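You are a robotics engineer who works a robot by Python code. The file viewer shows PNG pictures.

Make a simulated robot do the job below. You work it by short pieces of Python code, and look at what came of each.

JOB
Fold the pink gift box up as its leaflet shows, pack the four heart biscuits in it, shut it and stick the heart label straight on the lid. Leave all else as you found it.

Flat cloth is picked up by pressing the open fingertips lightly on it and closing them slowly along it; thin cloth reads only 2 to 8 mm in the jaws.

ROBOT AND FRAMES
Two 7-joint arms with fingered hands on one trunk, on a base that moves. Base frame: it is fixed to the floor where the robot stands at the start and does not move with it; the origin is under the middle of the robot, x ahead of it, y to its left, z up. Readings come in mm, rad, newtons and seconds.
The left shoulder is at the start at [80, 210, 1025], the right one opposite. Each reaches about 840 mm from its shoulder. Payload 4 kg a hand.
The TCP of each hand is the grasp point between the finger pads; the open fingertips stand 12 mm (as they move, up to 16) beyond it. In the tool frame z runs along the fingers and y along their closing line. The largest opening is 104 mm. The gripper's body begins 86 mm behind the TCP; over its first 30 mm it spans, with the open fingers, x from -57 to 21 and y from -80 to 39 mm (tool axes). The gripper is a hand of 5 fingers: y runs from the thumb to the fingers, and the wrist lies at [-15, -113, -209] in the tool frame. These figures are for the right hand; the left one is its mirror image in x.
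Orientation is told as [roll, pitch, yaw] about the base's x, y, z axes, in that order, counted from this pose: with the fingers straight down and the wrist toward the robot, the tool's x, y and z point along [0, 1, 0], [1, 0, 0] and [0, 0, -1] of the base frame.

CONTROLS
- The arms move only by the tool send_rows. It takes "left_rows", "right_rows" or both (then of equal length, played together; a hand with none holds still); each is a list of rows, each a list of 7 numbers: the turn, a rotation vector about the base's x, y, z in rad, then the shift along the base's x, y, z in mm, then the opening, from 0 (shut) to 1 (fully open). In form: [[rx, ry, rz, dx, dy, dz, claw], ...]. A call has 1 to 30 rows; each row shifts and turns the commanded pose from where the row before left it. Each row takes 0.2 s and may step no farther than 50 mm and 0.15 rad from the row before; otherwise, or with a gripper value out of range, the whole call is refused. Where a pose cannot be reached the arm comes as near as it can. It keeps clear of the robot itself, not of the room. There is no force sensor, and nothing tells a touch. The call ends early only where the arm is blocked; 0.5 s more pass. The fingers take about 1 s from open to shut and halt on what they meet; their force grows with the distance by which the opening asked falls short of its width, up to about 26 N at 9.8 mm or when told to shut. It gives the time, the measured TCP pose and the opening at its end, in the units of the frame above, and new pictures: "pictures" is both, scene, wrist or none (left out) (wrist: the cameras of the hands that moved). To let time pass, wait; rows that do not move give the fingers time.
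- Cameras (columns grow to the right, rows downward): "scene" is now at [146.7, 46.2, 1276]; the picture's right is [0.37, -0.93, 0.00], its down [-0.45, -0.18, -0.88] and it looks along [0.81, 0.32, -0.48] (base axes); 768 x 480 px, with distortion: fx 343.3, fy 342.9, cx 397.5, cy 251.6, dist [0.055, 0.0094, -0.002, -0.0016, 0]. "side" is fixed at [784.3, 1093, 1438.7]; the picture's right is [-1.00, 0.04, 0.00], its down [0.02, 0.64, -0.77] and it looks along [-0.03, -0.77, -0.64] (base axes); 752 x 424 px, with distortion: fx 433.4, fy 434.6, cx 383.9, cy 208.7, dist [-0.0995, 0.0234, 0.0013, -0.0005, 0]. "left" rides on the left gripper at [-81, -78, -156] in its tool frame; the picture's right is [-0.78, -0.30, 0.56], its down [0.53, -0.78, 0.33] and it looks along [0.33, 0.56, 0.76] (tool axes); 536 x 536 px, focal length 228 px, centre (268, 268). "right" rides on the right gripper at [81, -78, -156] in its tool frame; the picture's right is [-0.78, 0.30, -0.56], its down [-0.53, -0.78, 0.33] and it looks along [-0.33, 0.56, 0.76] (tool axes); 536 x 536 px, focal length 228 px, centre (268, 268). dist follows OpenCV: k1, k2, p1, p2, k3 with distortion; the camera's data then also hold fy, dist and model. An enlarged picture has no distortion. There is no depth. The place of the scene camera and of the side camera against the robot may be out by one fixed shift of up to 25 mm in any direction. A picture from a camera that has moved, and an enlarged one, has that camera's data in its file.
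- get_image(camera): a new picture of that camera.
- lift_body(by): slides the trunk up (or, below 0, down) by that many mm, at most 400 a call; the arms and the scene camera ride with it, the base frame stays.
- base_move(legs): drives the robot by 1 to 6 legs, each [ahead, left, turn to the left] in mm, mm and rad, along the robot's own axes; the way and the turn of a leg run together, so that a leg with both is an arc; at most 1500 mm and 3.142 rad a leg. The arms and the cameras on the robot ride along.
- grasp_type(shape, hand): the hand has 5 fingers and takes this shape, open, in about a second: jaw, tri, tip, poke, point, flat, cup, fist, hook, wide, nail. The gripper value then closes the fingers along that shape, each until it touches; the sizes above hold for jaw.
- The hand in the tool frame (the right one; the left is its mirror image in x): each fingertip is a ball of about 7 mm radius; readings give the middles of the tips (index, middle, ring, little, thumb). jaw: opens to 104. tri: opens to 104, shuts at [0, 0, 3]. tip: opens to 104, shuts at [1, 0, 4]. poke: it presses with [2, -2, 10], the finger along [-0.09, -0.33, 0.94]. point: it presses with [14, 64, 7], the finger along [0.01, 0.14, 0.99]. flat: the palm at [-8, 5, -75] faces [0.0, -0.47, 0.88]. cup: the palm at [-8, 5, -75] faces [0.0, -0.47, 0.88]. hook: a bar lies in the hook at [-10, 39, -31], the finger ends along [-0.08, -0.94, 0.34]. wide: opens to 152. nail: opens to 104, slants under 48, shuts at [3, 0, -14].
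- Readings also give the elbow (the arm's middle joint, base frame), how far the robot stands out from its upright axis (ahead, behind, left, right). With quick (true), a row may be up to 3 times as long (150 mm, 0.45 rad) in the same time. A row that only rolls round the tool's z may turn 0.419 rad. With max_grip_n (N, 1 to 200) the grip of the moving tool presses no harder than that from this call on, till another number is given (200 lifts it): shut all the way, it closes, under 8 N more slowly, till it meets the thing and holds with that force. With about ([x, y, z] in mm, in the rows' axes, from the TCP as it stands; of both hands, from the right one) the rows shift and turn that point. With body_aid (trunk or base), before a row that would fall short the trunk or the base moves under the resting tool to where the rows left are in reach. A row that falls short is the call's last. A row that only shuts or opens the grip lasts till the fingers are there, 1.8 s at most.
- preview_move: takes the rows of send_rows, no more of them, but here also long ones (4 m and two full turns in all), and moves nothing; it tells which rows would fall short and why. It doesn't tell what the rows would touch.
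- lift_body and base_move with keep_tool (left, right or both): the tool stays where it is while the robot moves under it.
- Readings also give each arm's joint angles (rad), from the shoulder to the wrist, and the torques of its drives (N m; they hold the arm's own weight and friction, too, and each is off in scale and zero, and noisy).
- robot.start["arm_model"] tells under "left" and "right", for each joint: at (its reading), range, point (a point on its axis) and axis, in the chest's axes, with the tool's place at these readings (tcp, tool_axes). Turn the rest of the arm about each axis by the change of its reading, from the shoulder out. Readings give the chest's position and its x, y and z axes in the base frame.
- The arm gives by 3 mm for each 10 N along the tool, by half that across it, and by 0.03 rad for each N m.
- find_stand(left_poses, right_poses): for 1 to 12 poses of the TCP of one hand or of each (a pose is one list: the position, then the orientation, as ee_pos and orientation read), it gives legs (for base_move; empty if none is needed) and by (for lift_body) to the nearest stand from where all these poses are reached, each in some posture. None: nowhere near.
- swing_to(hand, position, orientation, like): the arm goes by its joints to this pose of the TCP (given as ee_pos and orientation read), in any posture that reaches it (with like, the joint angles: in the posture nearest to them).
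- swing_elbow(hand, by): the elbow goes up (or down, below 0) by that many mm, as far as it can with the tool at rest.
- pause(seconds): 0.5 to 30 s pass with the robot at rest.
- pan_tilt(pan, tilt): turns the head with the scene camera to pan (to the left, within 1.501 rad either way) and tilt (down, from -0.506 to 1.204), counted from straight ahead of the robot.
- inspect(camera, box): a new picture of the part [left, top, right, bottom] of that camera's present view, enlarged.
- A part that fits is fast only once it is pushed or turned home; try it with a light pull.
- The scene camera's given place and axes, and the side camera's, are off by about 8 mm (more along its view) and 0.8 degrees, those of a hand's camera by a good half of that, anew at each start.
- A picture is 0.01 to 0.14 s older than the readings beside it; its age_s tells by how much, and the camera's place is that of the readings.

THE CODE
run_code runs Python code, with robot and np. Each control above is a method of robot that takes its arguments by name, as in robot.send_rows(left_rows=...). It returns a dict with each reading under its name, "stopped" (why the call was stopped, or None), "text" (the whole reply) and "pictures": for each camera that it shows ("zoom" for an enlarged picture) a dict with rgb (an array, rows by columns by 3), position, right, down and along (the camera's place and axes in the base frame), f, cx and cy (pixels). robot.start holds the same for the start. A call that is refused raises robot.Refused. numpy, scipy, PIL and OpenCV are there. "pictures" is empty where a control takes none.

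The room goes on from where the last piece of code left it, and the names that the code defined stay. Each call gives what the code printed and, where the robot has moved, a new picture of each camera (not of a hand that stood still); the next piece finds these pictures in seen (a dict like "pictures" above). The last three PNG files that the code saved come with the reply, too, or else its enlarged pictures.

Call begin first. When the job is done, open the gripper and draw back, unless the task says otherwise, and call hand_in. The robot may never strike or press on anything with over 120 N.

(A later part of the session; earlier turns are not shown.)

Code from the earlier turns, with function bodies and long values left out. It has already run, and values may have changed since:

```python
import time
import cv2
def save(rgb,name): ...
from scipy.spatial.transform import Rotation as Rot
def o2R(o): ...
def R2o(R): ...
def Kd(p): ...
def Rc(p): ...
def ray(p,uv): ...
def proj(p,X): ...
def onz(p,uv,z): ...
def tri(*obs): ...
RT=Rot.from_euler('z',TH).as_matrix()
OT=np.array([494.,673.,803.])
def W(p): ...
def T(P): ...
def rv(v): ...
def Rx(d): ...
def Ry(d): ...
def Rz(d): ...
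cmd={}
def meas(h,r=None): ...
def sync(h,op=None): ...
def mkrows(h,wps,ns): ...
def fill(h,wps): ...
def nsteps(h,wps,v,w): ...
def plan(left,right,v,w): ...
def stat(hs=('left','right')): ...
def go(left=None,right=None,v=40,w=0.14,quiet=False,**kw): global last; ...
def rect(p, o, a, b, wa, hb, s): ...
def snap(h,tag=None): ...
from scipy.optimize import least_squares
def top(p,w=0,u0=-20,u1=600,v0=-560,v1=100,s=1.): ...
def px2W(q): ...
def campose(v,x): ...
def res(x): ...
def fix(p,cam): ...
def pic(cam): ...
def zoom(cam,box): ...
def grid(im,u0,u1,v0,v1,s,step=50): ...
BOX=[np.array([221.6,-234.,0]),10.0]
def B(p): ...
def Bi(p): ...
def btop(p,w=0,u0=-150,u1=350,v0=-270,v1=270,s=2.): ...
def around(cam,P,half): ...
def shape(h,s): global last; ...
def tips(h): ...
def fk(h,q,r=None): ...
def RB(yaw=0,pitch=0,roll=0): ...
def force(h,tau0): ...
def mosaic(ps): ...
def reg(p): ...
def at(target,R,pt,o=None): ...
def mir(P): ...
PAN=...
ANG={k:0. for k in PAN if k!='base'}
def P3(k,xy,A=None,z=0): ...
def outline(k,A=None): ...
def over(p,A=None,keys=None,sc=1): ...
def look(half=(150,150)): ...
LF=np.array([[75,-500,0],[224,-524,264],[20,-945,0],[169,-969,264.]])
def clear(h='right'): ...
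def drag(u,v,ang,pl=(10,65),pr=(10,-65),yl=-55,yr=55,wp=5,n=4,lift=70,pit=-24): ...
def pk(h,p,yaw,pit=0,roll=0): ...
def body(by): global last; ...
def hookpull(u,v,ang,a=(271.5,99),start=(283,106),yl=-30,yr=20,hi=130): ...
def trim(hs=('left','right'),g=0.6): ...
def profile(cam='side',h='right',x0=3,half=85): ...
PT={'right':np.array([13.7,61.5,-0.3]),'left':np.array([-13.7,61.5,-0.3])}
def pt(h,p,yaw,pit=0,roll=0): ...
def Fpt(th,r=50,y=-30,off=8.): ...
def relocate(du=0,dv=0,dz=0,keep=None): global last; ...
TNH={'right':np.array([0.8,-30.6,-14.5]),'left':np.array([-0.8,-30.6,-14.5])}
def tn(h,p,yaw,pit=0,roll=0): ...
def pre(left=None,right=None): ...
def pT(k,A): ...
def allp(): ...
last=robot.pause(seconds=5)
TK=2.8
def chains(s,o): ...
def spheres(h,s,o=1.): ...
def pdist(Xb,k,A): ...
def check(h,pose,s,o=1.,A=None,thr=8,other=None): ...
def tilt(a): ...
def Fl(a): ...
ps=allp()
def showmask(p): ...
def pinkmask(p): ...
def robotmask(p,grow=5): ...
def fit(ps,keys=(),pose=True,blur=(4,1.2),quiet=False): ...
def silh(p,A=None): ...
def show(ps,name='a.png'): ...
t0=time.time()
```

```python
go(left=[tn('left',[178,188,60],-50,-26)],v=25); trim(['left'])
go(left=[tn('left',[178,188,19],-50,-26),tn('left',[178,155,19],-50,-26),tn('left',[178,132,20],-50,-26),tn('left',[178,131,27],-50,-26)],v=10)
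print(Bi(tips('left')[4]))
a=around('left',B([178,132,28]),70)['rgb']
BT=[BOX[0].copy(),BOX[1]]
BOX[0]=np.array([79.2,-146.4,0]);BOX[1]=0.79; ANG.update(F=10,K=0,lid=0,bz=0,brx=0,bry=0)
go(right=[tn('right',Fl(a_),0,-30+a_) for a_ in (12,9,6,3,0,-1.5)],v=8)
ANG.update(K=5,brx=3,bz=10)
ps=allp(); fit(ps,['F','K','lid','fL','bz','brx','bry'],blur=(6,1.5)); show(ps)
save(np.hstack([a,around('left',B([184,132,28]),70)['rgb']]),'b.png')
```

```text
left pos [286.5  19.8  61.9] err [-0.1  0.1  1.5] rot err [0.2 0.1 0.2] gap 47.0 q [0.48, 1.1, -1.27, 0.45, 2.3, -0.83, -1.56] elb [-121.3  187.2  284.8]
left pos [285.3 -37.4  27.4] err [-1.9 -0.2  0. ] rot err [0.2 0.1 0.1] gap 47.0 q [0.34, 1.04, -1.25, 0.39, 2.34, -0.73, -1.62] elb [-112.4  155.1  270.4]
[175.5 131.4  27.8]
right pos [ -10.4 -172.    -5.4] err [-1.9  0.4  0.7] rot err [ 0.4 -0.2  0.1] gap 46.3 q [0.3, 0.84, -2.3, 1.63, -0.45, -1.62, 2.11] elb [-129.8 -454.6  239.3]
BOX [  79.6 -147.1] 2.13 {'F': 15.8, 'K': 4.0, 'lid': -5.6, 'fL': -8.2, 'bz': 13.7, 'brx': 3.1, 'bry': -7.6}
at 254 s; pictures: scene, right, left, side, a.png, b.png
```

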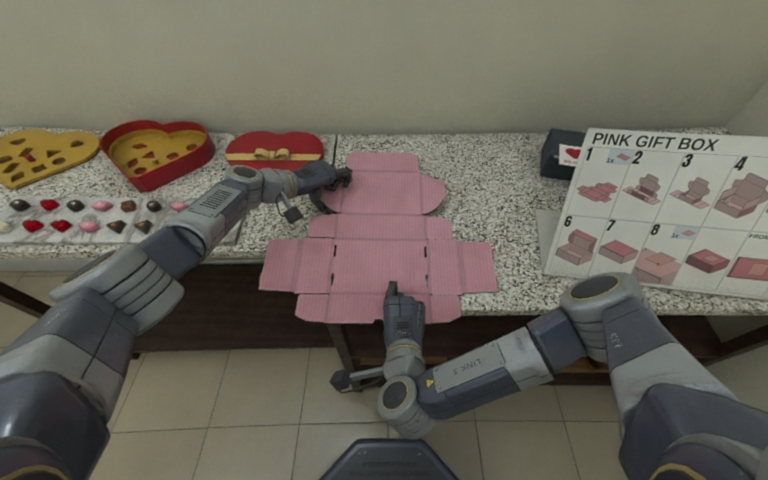

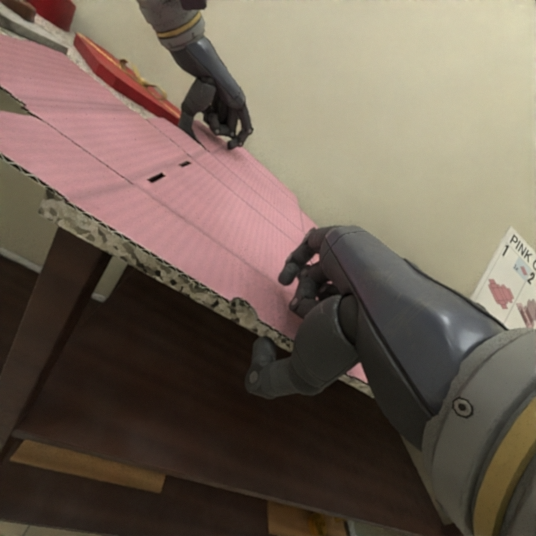

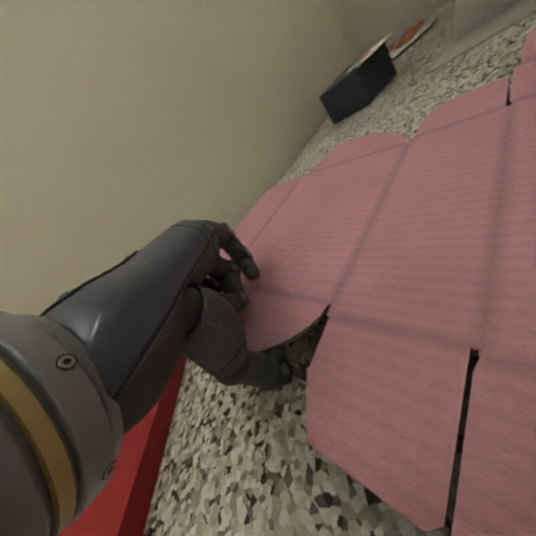

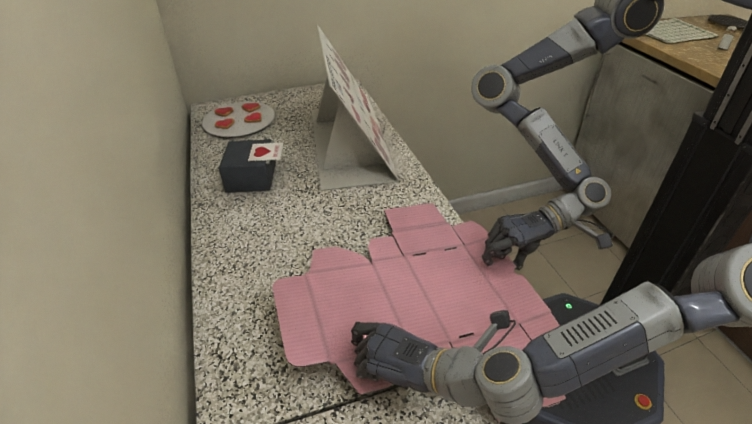

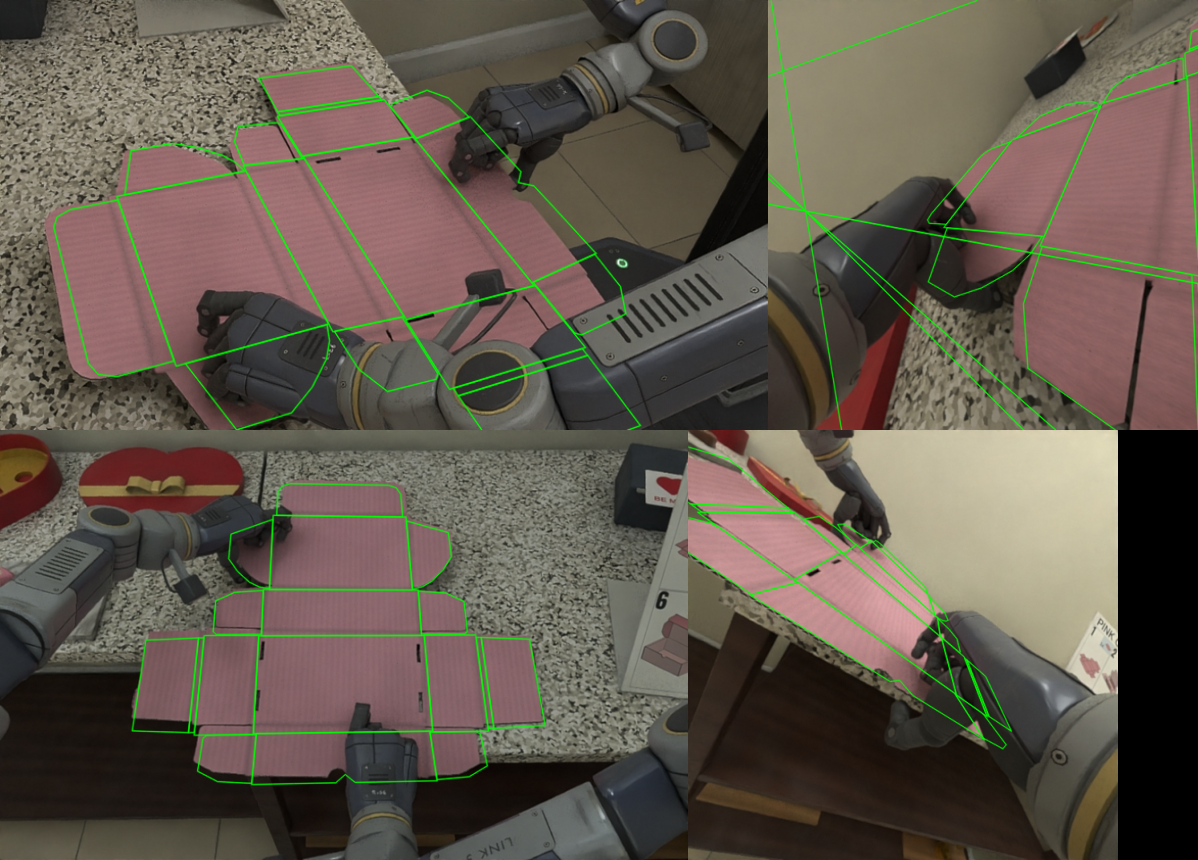

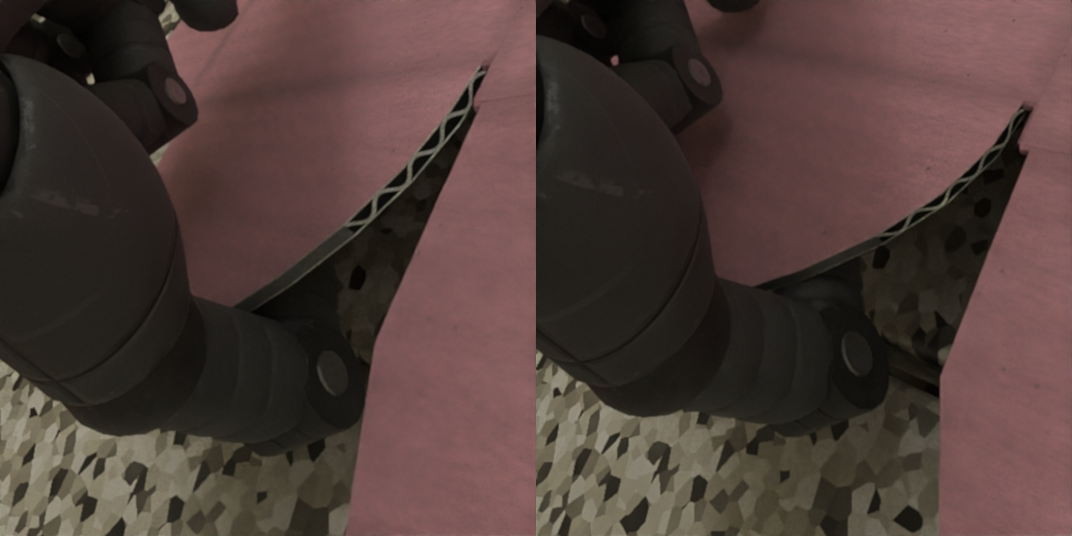

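```python
def clipnear(Xc,zn=15):
    out=[]
    for a,b in zip(Xc,np.roll(Xc,-1,0)):
        if a[2]>=zn: out.append(a)
        if (a[2]>=zn)!=(b[2]>=zn): out.append(a+(b-a)*(zn-a[2])/(b[2]-a[2]))
    return np.array(out)
def allT(A=None):
    A={**ANG,**(A or {})}; Ts={}
    for k,(par,hp,ax,_) in PAN.items():
        if par is None: Ts[k]=(Ry(A['bry'])@Rx(A['brx']),np.array([0,0,TK/2+A['bz']])); continue
        R,t=Ts[par]; a=np.radians(A[k]); Kx=np.array([[0,0,ax[1]],[0,0,-ax[0]],[-ax[1],ax[0],0.]]); Q=np.eye(3)+np.sin(a)*Kx+(1-np.cos(a))*Kx@Kx
        h=np.array([hp[0],hp[1],0.]); Ts[k]=(R@Q,R@(h-Q@h)+t)
    return Ts
POLY={k:np.c_[np.array(v[3],float),np.zeros(len(v[3]))] for k,v in PAN.items()}
def polys(p,A=None):
    Rb=RT@Rz(BOX[1]); tb=W(BOX[0]); out={}
    for k,(R,t) in allT(A).items():
        Xc=clipnear(((POLY[k]@R.T+t)@Rb.T+tb-p['position'])@Rc(p).T)
        if len(Xc)>2: out[k]=np.clip(Xc[:,:2]/Xc[:,2:]*[p['f'],p.get('fy',p['f'])]+[p['cx'],p['cy']],-20000,20000)
    return out
def silh(p,A=None):
    m=np.zeros(p['rgb'].shape[:2],np.uint8)
    for q in polys(p,A).values(): cv2.fillPoly(m,[np.round(q*16).astype(np.int32)],255,cv2.LINE_AA,4)
    return m.astype(np.float32)/255
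def over(p,A=None,keys=None):
    im=np.ascontiguousarray(p['rgb']).copy()
    for k,q in polys(p,A).items():
        if keys is None or k in keys: cv2.polylines(im,[np.round(q*8).astype(np.int32)],True,(0,255,0),1,cv2.LINE_AA,3)
    return im
def fit(ps,keys=(),pose=True,blur=(5,1.5),iters=5):
    Ms=[]
    for p in ps:
        m=pinkmask(p); Ms.append((m.astype(np.float32),(~(robotmask(p)&~m)).astype(np.float32)))
    y=np.array(([BOX[0][0],BOX[0][1],BOX[1]] if pose else [])+[ANG[k] for k in keys],float); y0=y.copy()
    def setx(y):
        i=0
        if pose: BOX[0]=np.array([y[0],y[1],0]); BOX[1]=y[2]; i=3
        for k,a in zip(keys,y[i:]): ANG[k]=float(a)
    def dif():
        return [cv2.resize((silh(p)-m)*w_,None,fx=1/3,fy=1/3,interpolation=cv2.INTER_AREA) for p,(m,w_) in zip(ps,Ms)]
    for b in blur:
        def rs(y): setx(y); return np.concatenate([cv2.GaussianBlur(d,(0,0),b/2).ravel() for d in dif()]+[(y-y0)*0.01])
        r0=rs(y)
        for it in range(iters):
            J=np.array([(rs(y+e*.5)-rs(y-e*.5)) for e in np.eye(len(y))]).T
            d=-np.linalg.solve(J.T@J+1e-4*np.eye(len(y)),J.T@r0); best=(r0@r0,0,r0)
            for s in (1,2,4,0.4):
                r1=rs(y+d*s)
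                if r1@r1<best[0]: best=(r1@r1,s,r1)
            if best[1]==0: break
            y=y+d*best[1]; r0=best[2]
            if np.abs(d*best[1]).max()<0.1: break
    setx(y); print('BOX',BOX[0][:2],round(BOX[1],2),{k:round(ANG[k],1) for k in keys},'cost',round(float(r0@r0)))
go(right=[tn('right',[-160,-24,-8],0,-30),tn('right',[-160,-24,110],0,-10)],v=25,quiet=True); trim(['right'])
shape('right','point')
ANG.update(F=10,K=0,lid=0,fL=0)
t0=time.time(); ps=allp(); fit(ps,['F','K','bz','brx','bry'],blur=(10,4,1.5)); print(time.time()-t0); show(ps)
```

```text
BOX [  90.4 -143.3] -0.0 {'F': 4.6, 'K': 3.0, 'bz': 12.6, 'brx': 1.5, 'bry': -4.6} cost 276
25.945690155029297
at 258 s; pictures: scene, right, side, a.png
```

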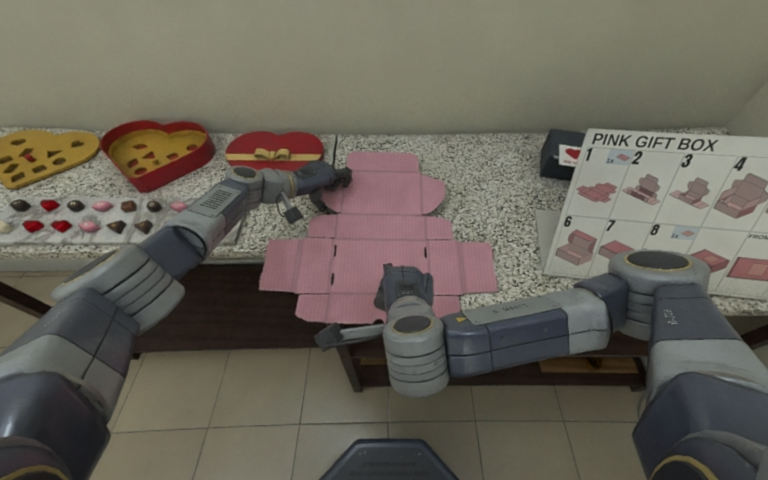

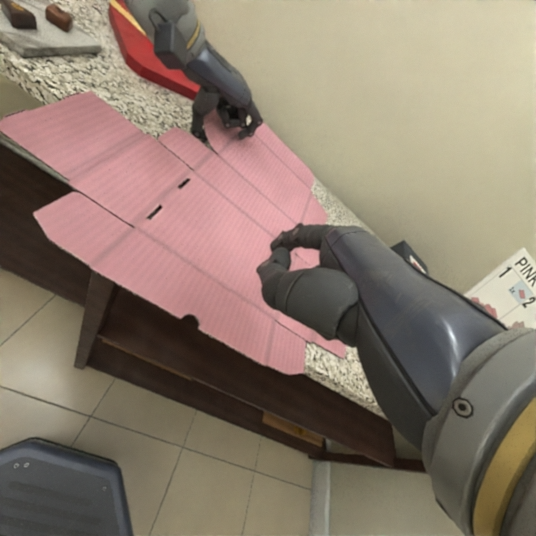

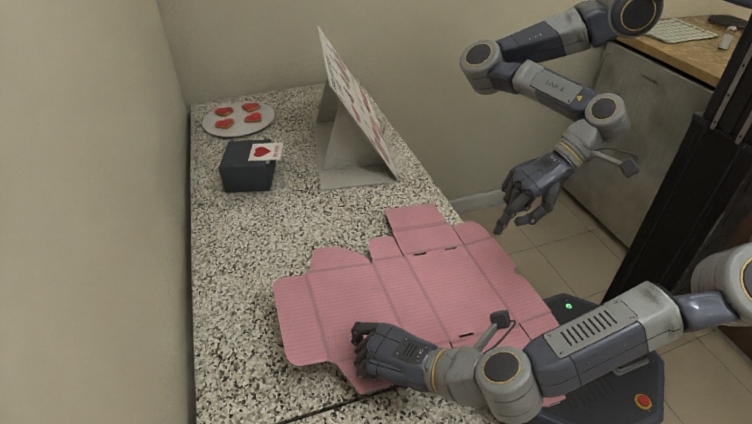

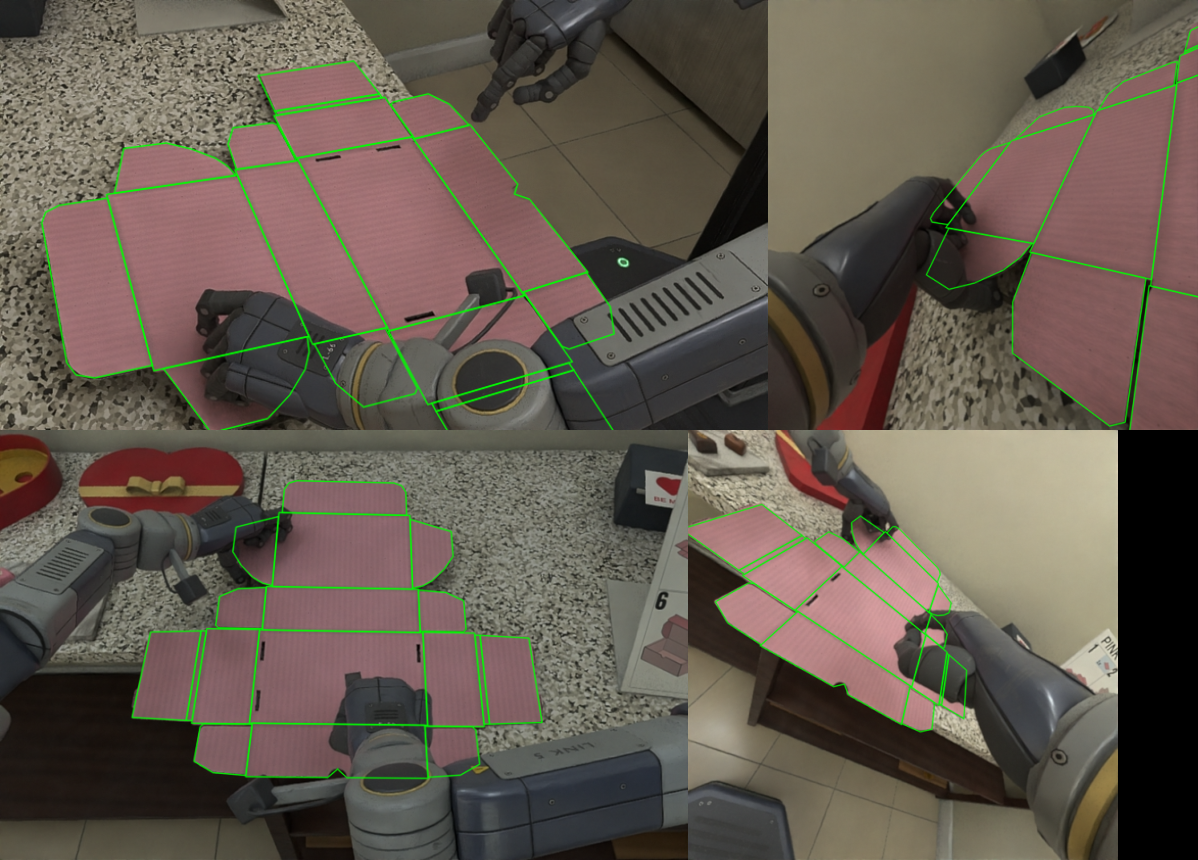

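```python
ANG.update(bz=0,brx=0,bry=0,K=18,F=6)
L0=[cmd['left'][0].copy(),cmd['left'][1].copy()]; print(Bi(tips('left')[4]))
def aboutK(P0,d):
    c=B([67,0,1.4]); Q=Rz(BOX[1])@Ry(-d)@Rz(-BOX[1]); return (c+Q@(P0[0]-c),Q@P0[1])
Hd=pt('right',[22,20,3],10,0)
for d in (0,20,40,60): print(d,check('left',aboutK(L0,d),'nail',A={'K':18+d},other=(Hd,'point')),'|',check('right',Hd,'point',A={'K':18+d}))
pre(right=[pt('right',[22,20,60],10,0),Hd]); pre(left=[aboutK(L0,d) for d in (15,30,45,60)])
```

```text
[171.8 131.2  27.1]
0 i3-lid:-3 i2-lid:4 t3-fL:-1 t2-fL:-0 i3-fL:1 m2-fL:4 | i3-base:-7 i2-base:5 i3-table:-4
20 i3-lid:-3 i2-lid:4 t3-fL:-1 t2-fL:-0 i3-fL:1 m2-fL:4 | i3-base:-7 i2-base:5 i3-table:-4
40 i3-lid:-3 i2-lid:4 t3-fL:-1 t2-fL:-0 i3-fL:1 m2-fL:4 | i3-base:-7 i2-base:5 i3-table:-4
60 i3-lid:-3 i2-lid:4 t3-fL:-1 t2-fL:-0 i3-fL:1 m2-fL:4 | i3-base:-7 i2-base:5 i3-table:-4
['every row is in reach']
['every row is in reach']
at 258 s; pictures: scene, side
```

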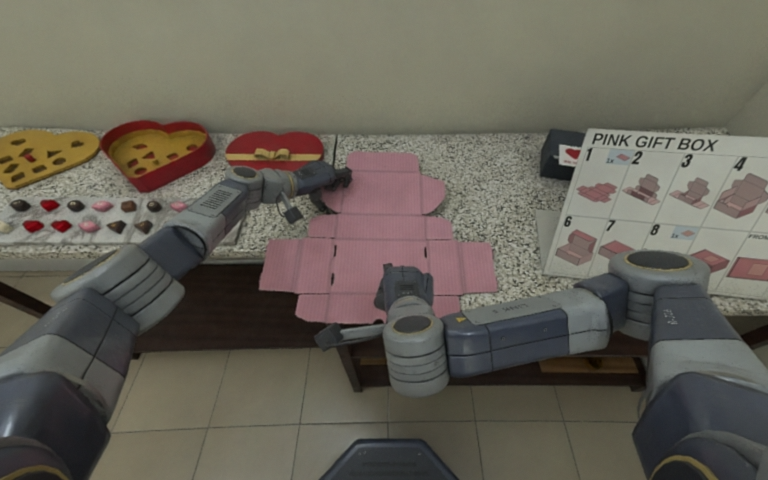

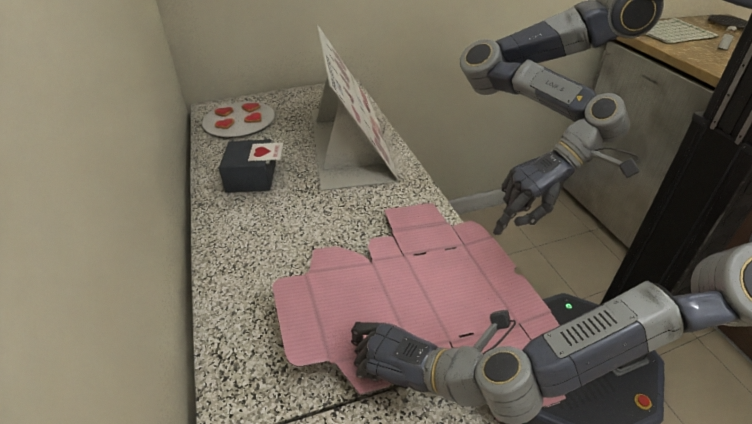

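```python
tip0=L0[0]+L0[1]@TNH['left']; R1=Rz(BOX[1])@Ry(-12)@Rz(-BOX[1])@L0[1]
L1=at(tip0+[2,-1,1],R1,TNH['left'])[:2]
print(check('left',L1,'nail',A={'K':18}), '|',check('left',aboutK(L1,55),'nail',A={'K':73},other=(Hd,'point')))
go(left=[L1],right=[pt('right',[22,20,60],10,0)],quiet=True); trim(['right'])
go(right=[pt('right',[22,20,30],10,0),pt('right',[22,20,1],10,0)],v=8); print(Bi(tips('right')[0]),last['right_fingertips'][0])
go(left=[aboutK(L1,d) for d in (10,20,30)],v=8,w=0.06); print(Bi(tips('right')[0]),Bi(tips('left')[4]))
ANG.update(K=40,fL=10,lid=5)
ps=allp(); fit(ps,['F','K','lid','fL'],blur=(8,2)); show(ps)
```

```text
i3-lid:5 t2-fL:-1 t3-fL:-0 i3-fL:8 | i3-lid:5 cam-eFL:-2 t2-fL:-1 t3-fL:-0 i3-fL:8 cam-oL:-8 cam-bL:-3 cam-iL:2 cam-table:-5
right pos [  55.5 -145.9    2.9] err [1.3 1.5 2.2] rot err [ 0.7 -1.4 -0.2] gap 0.2 q [0.34, 1.01, -1.82, 1.53, 0.32, -1.13, 1.4] elb [-114.  -474.7  268. ]
[26.4 21.   5.7] [12.9, 64.5, -1.0]
left pos [254.6 -40.1  96.1] err [-0.6 -1.9  1.7] rot err [-0.2 -0.  -0. ] gap 46.4 q [0.58, 0.61, -0.87, 0.89, 2.4, -0.71, -2.53] elb [-219.9  151.6  174.7]
[26.4 20.5  6.8] [147.3 129.   79.8]
BOX [  93.  -142.2] -0.52 {'F': 9.6, 'K': 42.4, 'lid': 5.0, 'fL': 20.8} cost 740
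at 263 s; pictures: scene, right, left, side, a.png
```

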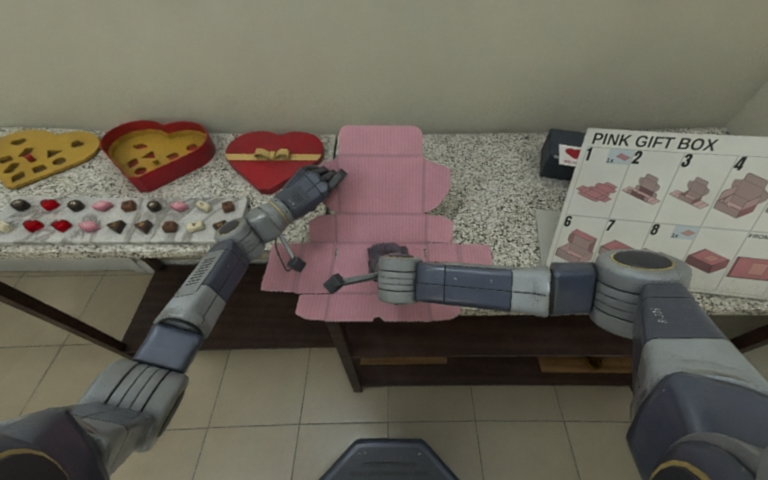

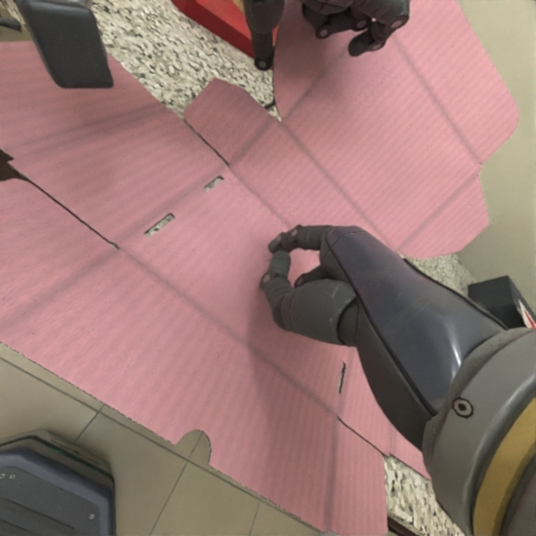

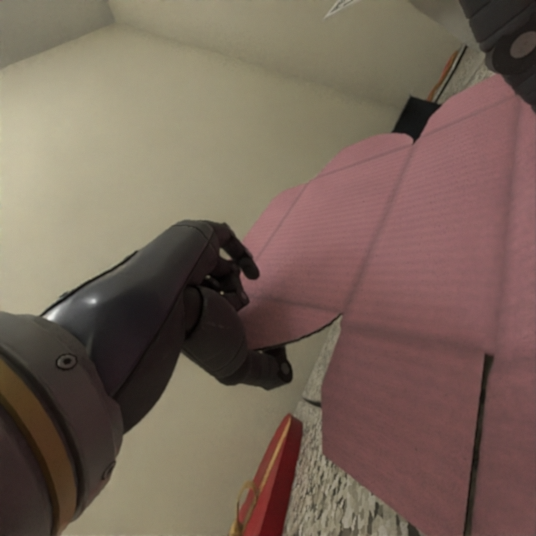

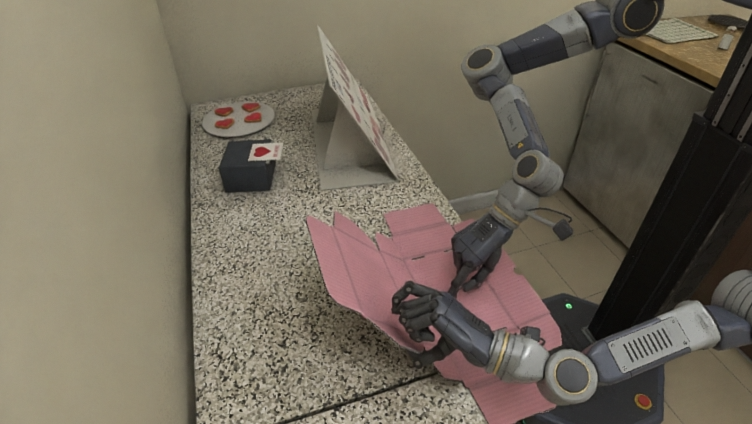

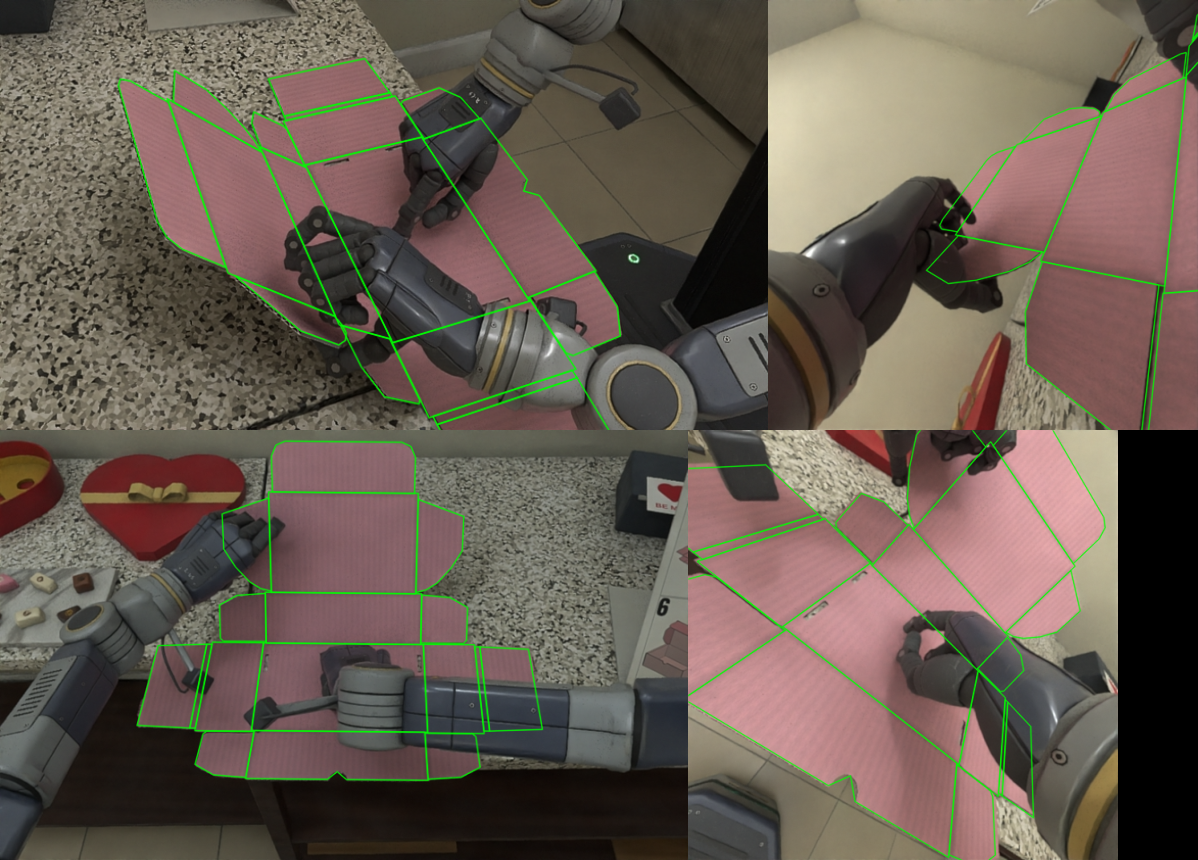

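```python
def swingK(d,dr):
    p,_=aboutK(L1,d); _,R=aboutK(L1,dr); tip=aboutK(L1,d)[0]+aboutK(L1,d)[1]@TNH['left']; return at(tip+[2,0,0],R,TNH['left'])[:2]
for d,dr in ((40,35),(52,40)): print(check('left',swingK(d,dr),'nail',A={'K':12+d},other=(Hd,'point')))
go(left=[swingK(40,35),swingK(52,40)],v=8,w=0.06)
ANG.update(K=63); ps=look((190,200)); fit(ps,['K','lid','fL'],blur=(5,2))
go(left=[swingK(40,33),swingK(28,22),swingK(20,15)],v=10,w=0.08,quiet=True)
p,R=cmd['left'][:2]; go(left=[(p+[-12,45,0],R)],v=15)
ANG.update(K=42,lid=0,fL=3); ps=allp(); fit(ps,['K','lid','fL'],blur=(8,2)); show(ps)
```

```text
t2-fL:3 r2-fL:3 t3-fL:4 l2-fL:5 r3-fL:5 l3-fL:7
i3-lid:5 r2-fL:-1 l2-fL:-0 r3-fL:1 l3-fL:1 t2-fL:2 m2-fL:3
left pos [218.9 -37.5 119.4] err [-1.7  0.1  0.4] rot err [-0.3 -0.5  0.1] gap 46.7 q [0.66, 0.47, -0.81, 1.03, 2.38, -0.81, -2.69] elb [-259.7  136.7  156. ]
BOX [  92.1 -142.4] -0.22 {'K': 62.3, 'lid': 4.2, 'fL': 11.6} cost 145
left pos [258.8   8.1  73.7] err [-2.2  1.3  0.1] rot err [-0.3 -0.3  0.1] gap 47.5 q [0.67, 0.74, -0.99, 0.83, 2.25, -0.72, -2.12] elb [-204.5  181.6  197.4]
BOX [  92.4 -141.5] -0.28 {'K': 27.5, 'lid': -0.3, 'fL': 8.6} cost 247
at 269 s; pictures: scene, right, left, side, a.png
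```

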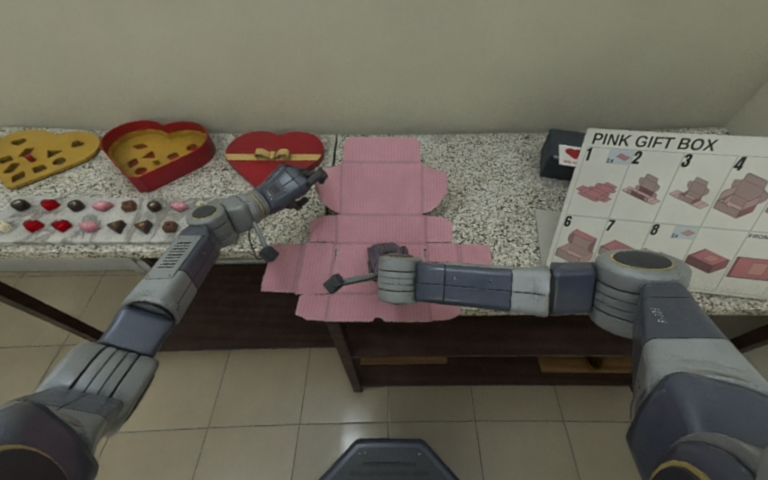

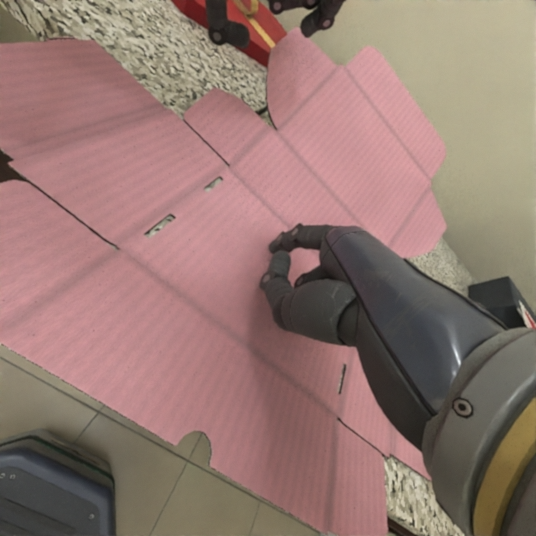

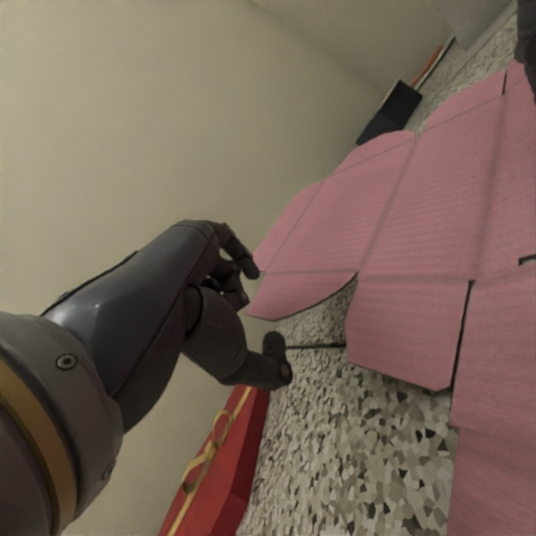

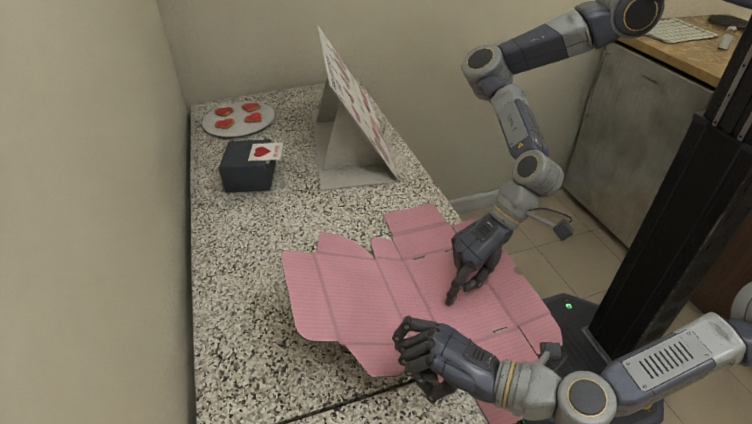

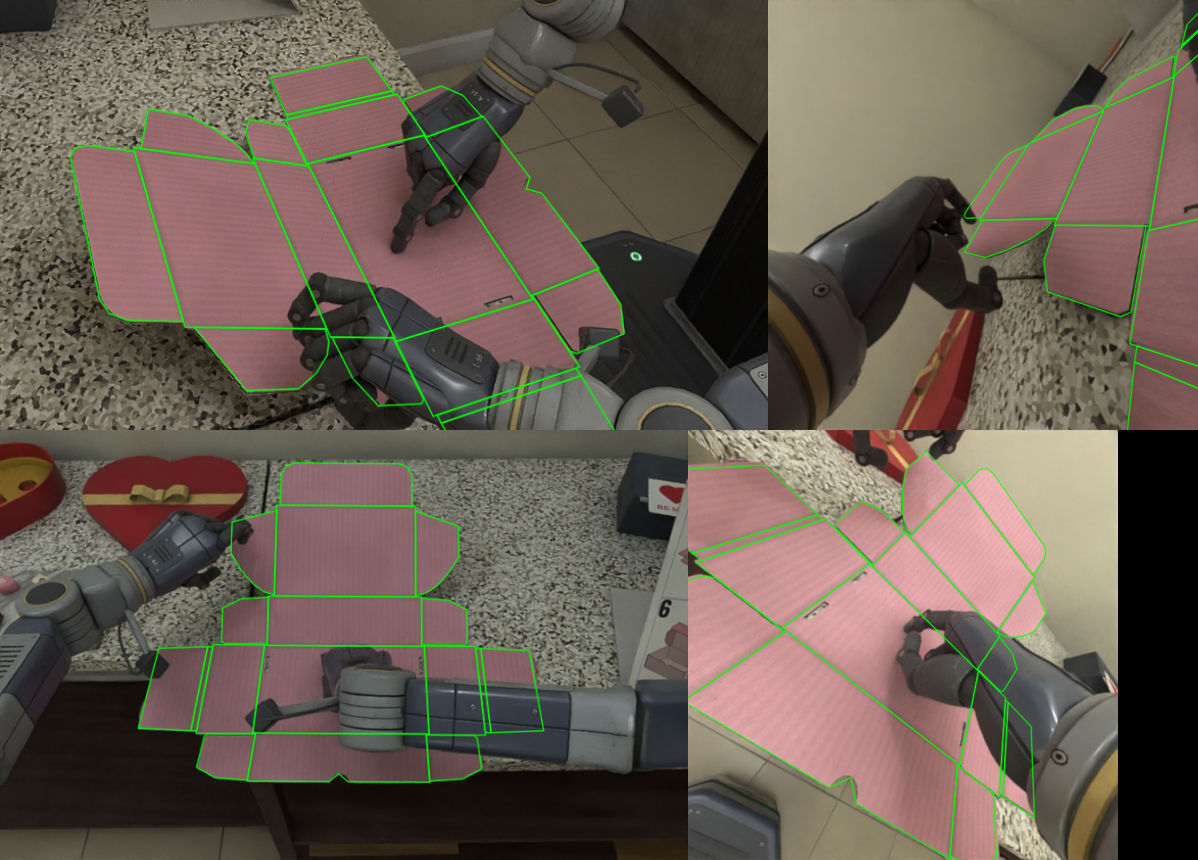

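```python
from scipy.spatial import ConvexHull
EQ={k:ConvexHull(np.array(v[3],float)).equations for k,v in PAN.items()}
OBS=[(np.array([310,30,0]),np.array([575,305,55])),(np.array([155,185,0]),np.array([305,700,28])),(np.array([330,320,0]),np.array([590,640,55])),(np.array([570,-1300,0]),np.array([900,1000,1500]))]
def dists(Xt,r_,A=None,skip=()):
    # Xt (...,3) table frame -> dict of clearances
    Xb=(Xt-BOX[0])@Rz(BOX[1]); D={}
    for k,(R,t) in allT(A).items():
        if k in skip: continue
        L=(Xb-t)@R; e=L[...,:2]@EQ[k][:,:2].T+EQ[k][:,2]; d2=np.maximum(e.max(-1),0)
        D[k]=np.hypot(d2,np.maximum(np.abs(L[...,2])-TK/2,0))-r_
    def box(lo,hi): return np.linalg.norm(np.maximum(np.maximum(lo-Xt,Xt-hi),0),axis=-1)-r_
    D['table']=np.minimum(box(np.array([-8,-1140,-800]),np.array([570,-5,0])),box(np.array([125,-5,-800]),np.array([570,1200,0])))
    D['things']=np.min([box(*o) for o in OBS],axis=0)-10
    a=LF[1]-LF[0];b=LF[2]-LF[0]; q=Xt-LF[0]; G=np.linalg.pinv(np.c_[a,b]); c=np.clip(q@G.T,0,1)
    D['LEAFLET']=np.linalg.norm(q-c@np.array([a,b]),axis=-1)-r_-15
    return D
def handX(h,pose,s,o=1.):
    X,r_,nm=spheres(h,s,o); return X@pose[1].T+pose[0],r_,nm
def check(h,pose,s,o=1.,A=None,thr=6,other=None):
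    X,r_,nm=handX(h,pose,s,o); out=[]
    for k,d in dists(X,r_,A).items():
        for n in list(dict.fromkeys(nm[i] for i in np.argsort(d)[:14] if d[i]<thr))[:3]: out.append('%s-%s:%.0f'%(n,k,min(d[i] for i in range(len(d)) if nm[i]==n)))
    if other is not None:
        X2,r2,n2=handX('left' if h=='right' else 'right',*other)
        D=np.linalg.norm(X[:,None]-X2[None],axis=2)-r_[:,None]-r2[None]; i,j=np.unravel_index(np.argmin(D),D.shape)
        if D[i,j]<25: out.append('%s-OTHER %s:%.0f'%(nm[i],n2[j],D[i,j]))
    return ' '.join(out)
def shoulder(h): return fk(h,last[h+'_joint angles'])[0][1]
def planpath(h,s,tp,steps,o=1.,other=None,free=('i3',),yaws=None,pits=None,rolls=None,pref=(0,0,0),margin=10,wr=0.004,wp=0.001,verbose=True,reach=585):
    sg=1 if h=='right' else -1
    yaws=yaws if yaws is not None else sg*np.arange(-30,136,15); pits=pits if pits is not None else np.arange(-75,46,15); rolls=rolls if rolls is not None else np.arange(-90,91,15)
    G=np.array([(a,b,c) for a in yaws for b in pits for c in rolls],float); Rs=np.array([RB(*g) for g in G])
    X,r_,nm=spheres(h,s,o); keep=np.array([n not in free for n in nm]); X=X[keep][::1]; r_=r_[keep]
    XR=np.einsum('nij,kj->nki',Rs,X-tp).astype(np.float32); wr_=Rs@(np.array([-15*sg,-113,-209])-tp); sh=shoulder(h)
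    q=Rot.from_matrix(Rs).as_quat(); ang=np.degrees(2*np.arccos(np.clip(np.abs(q@q.T),0,1))).astype(np.float32)
    pa=np.degrees(Rot.from_matrix(Rs@RB(*pref).T).magnitude())
    if other is not None: X2,r2,_=handX('left' if h=='right' else 'right',*other); X2,r2=X2[::3],r2[::3]
    C=[]
    for A,p in steps:
        P=B(p); Xt=XR+P.astype(np.float32); d=np.min([v.min(-1) for v in dists(Xt,r_,A).values()],axis=0)
        if other is not None:
            ok=np.where(d>-8)[0]; d[ok]=np.minimum(d[ok],(np.linalg.norm(Xt[ok][:,::3,None]-X2[None,None],axis=-1)-r_[::3,None]-r2[None]).min((1,2))-12)
        L=np.linalg.norm(wr_+P-sh,axis=1)
        C.append(np.maximum(margin-d,0)**2*0.3+np.maximum(-d,0)*20+np.maximum(L-reach,0)**2*0.1+np.maximum(360-L,0)**2*0.05+wp*pa**2)
    Tm=wr*ang**2+np.where(ang>32,1e4,0); acc=C[0]; bp=[]
    for c in C[1:]:
        M_=acc[None,:]+Tm; j=M_.argmin(1); bp.append(j); acc=M_[np.arange(len(j)),j]+c
    i=int(acc.argmin()); idx=[i]
    for j in bp[::-1]: i=int(j[i]); idx.append(i)
    idx=idx[::-1]; path=[at(B(p),Rs[i],tp) for (A,p),i in zip(steps,idx)]
    if verbose:
        for (A,p),i,w_ in zip(steps,idx,path): print({k:round(v) for k,v in A.items()},np.round(p),G[i],check(h,w_,s,o,A=A,other=other))
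    return path
p,R=cmd['left'][:2]; go(left=[(p+[-20,50,40],R),tn('left',[60,260,170],-60,-20)],v=25); trim(['left'])
shape('left','point')
ps=allp(); fit(ps,['F','K','lid','fL'],blur=(4,1.5))
Hd=(cmd['right'][0],cmd['right'][1])
steps=[]
for th in (20,32,45,60,75,90,105):
    A={'K':th,'lid':0 if th<30 else 8}; steps.append((A,P3('lid',(172,100),A,-9)))
steps=[({'K':27},steps[0][1]+[0,80,0]),({'K':27},steps[0][1]+[0,40,0]),({'K':27},steps[0][1])]+steps[1:]
t0=time.time(); path=planpath('left','point',PT['left'],steps,other=(Hd,'point'),pref=(-70,-30,0)); print(time.time()-t0)
```

```text
left pos [168.7  86.9 165.3] err [-2.4 -2.3 -1.5] rot err [ 0.3 -0.1  0.3] gap 47.5 q [0.98, 1.22, -1.4, 1.09, 2.08, -1.06, -1.22] elb [-205.8  293.7  320. ]
BOX [  92.2 -141. ] -0.22 {'F': 11.0, 'K': 28.1, 'lid': -0.9, 'fL': 6.9} cost 277
{'K': 27} [169. 180.  29.] [  0.  15. -45.] 
{'K': 27} [169. 140.  29.] [  0.  30. -60.] 
{'K': 27} [169. 100.  29.] [  0.  45. -75.] l1-eKL:2 r1-eKL:3 t3-fL:0 i1-fL:1
{'K': 32, 'lid': 8} [159. 100.  54.] [-15.  45. -90.] i3-lid:1 i3-fL:1 i1-fL:1 i2-fL:3
{'K': 45, 'lid': 8} [145. 100.  74.] [-15.  30. -90.] i3-lid:1 i3-fL:1 i1-fL:3 t3-fL:3
{'K': 60, 'lid': 8} [123. 100.  91.] [-15.  15. -75.] i3-lid:1 i3-fL:1 i1-fL:2 t3-fL:4
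{'K': 75, 'lid': 8} [ 98. 100. 103.] [-15.   0. -75.] i3-lid:1 i3-fL:1 t3-fL:3 i1-fL:4
{'K': 90, 'lid': 8} [ 71. 100. 107.] [-15. -15. -75.] i3-lid:1 i3-fL:1 t3-fL:3 i1-fL:4
{'K': 105, 'lid': 8} [ 43. 100. 105.] [-15. -30. -75.] i3-lid:1 l1-eKL:5 i3-fL:1 i1-fL:3 t3-fL:4
6.224279403686523
at 273 s; pictures: scene, right, left, side, 402_zoom.png, 404_zoom.png
```

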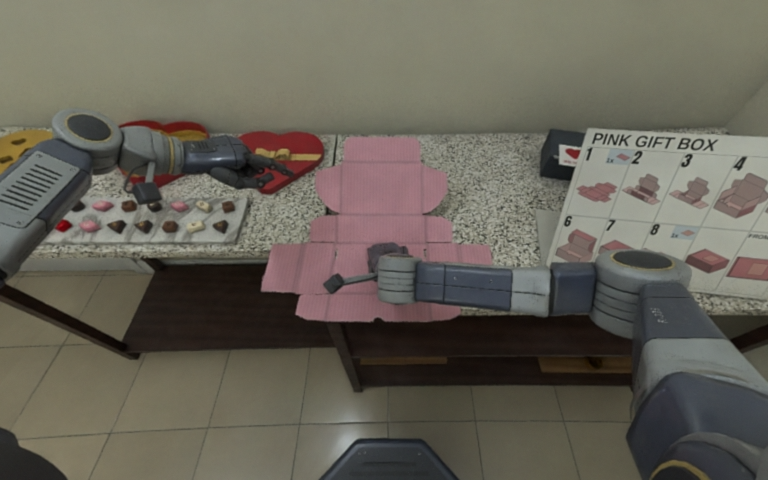

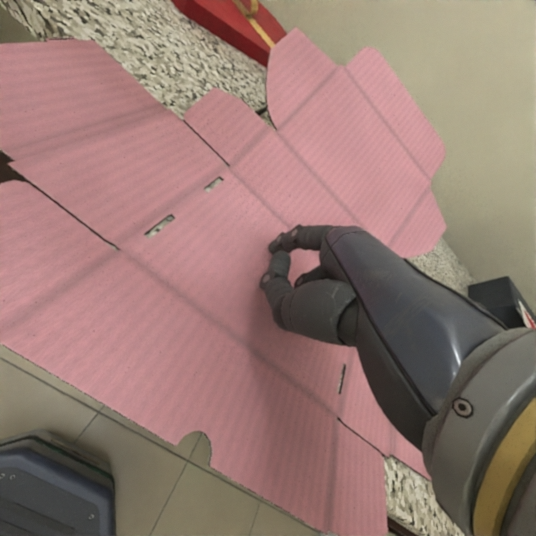

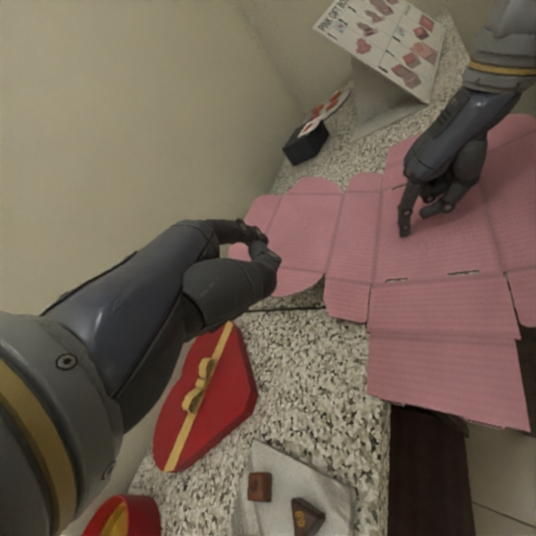

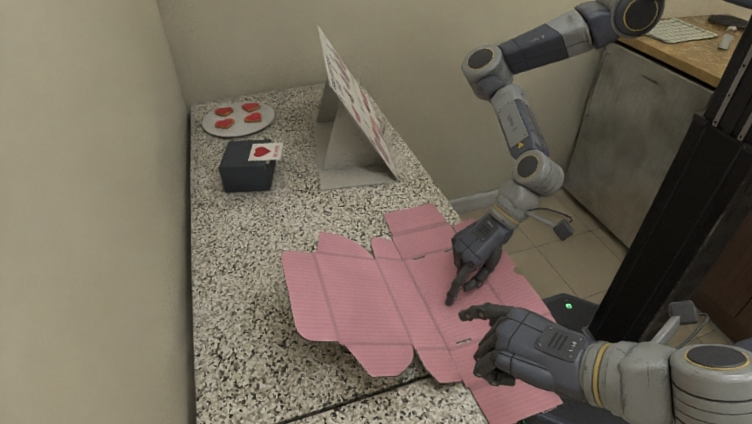

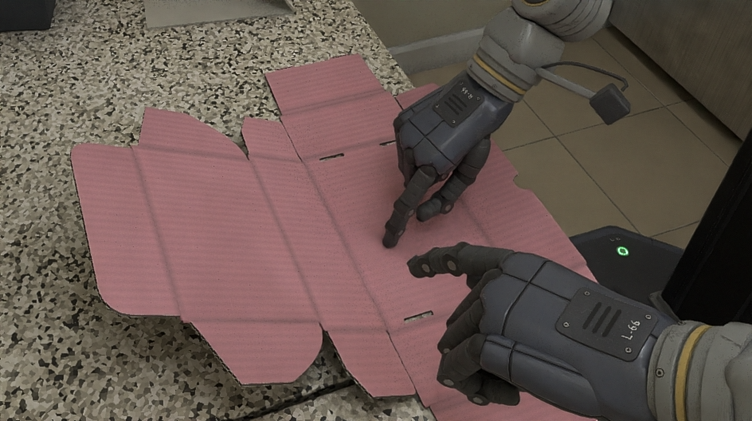

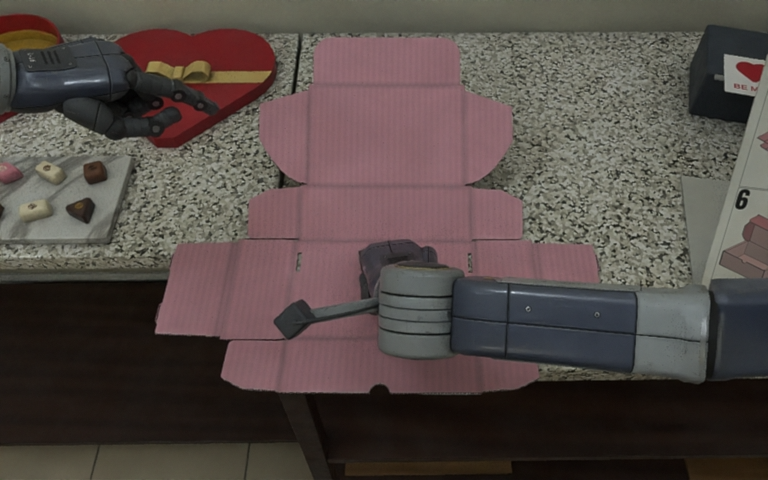

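```python
def tiny(): save(np.zeros((8,8,3),np.uint8),'t.png')
def KP(th,xx,y=100,lid=0,off=9): return P3('lid',(xx,y),{'K':th,'lid':lid},-off)
steps=[({'K':28},KP(28,185,190,0,14)),({'K':28},KP(28,185,145,0,14)),({'K':28},KP(28,185,108,0,13))]
for th,xx in ((36,180),(48,172),(60,166),(75,162),(90,160),(102,158)): steps.append(({'K':th,'lid':5},KP(th,xx,102,5)))
path=planpath('left','point',PT['left'],steps,other=(Hd,'point'),pref=(-30,0,-60))
p0=(path[0][0]+[-10,20,90],path[0][1])
pre(left=[p0]+path); tiny()
```

```text
{'K': 28} [178. 190.  44.] [  0.  15. -60.] 
{'K': 28} [178. 145.  44.] [  0.  30. -75.] 
{'K': 28} [177. 108.  45.] [  0.  45. -90.] l1-eKL:5 i1-fL:0 i2-fL:2 i3-fL:5
{'K': 36, 'lid': 5} [162. 102.  64.] [-15.  45. -90.] i3-lid:2 i1-fL:1 i3-fL:1 i2-fL:3
{'K': 48, 'lid': 5} [142. 102.  76.] [-15.  30. -90.] i3-lid:2 i3-fL:1 t3-fL:3 i1-fL:4
{'K': 60, 'lid': 5} [122. 102.  85.] [-15.  15. -75.] i3-lid:2 i3-fL:1 i1-fL:3 i2-fL:4
{'K': 75, 'lid': 5} [ 98. 102.  92.] [-15.   0. -75.] i3-lid:2 l1-eKL:6 i3-fL:1 t3-fL:3 i2-fL:4
{'K': 90, 'lid': 5} [ 74. 102.  95.] [-15. -15. -75.] i3-lid:2 r1-eKL:3 l1-eKL:4 i3-fL:1 t3-fL:3 i2-fL:4
{'K': 102, 'lid': 5} [ 55. 102.  93.] [-15. -15. -60.] i3-lid:2 i3-fL:1 t3-fL:3 i1-fL:4
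['every row is in reach']
at 273 s; pictures: scene, side, t.png
```

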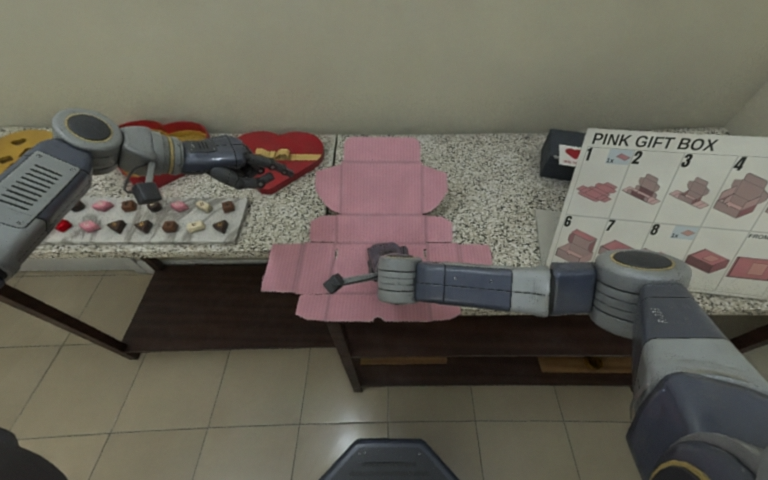

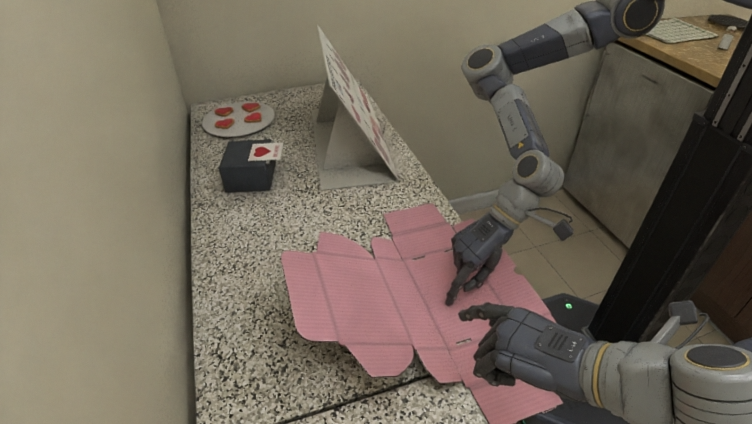

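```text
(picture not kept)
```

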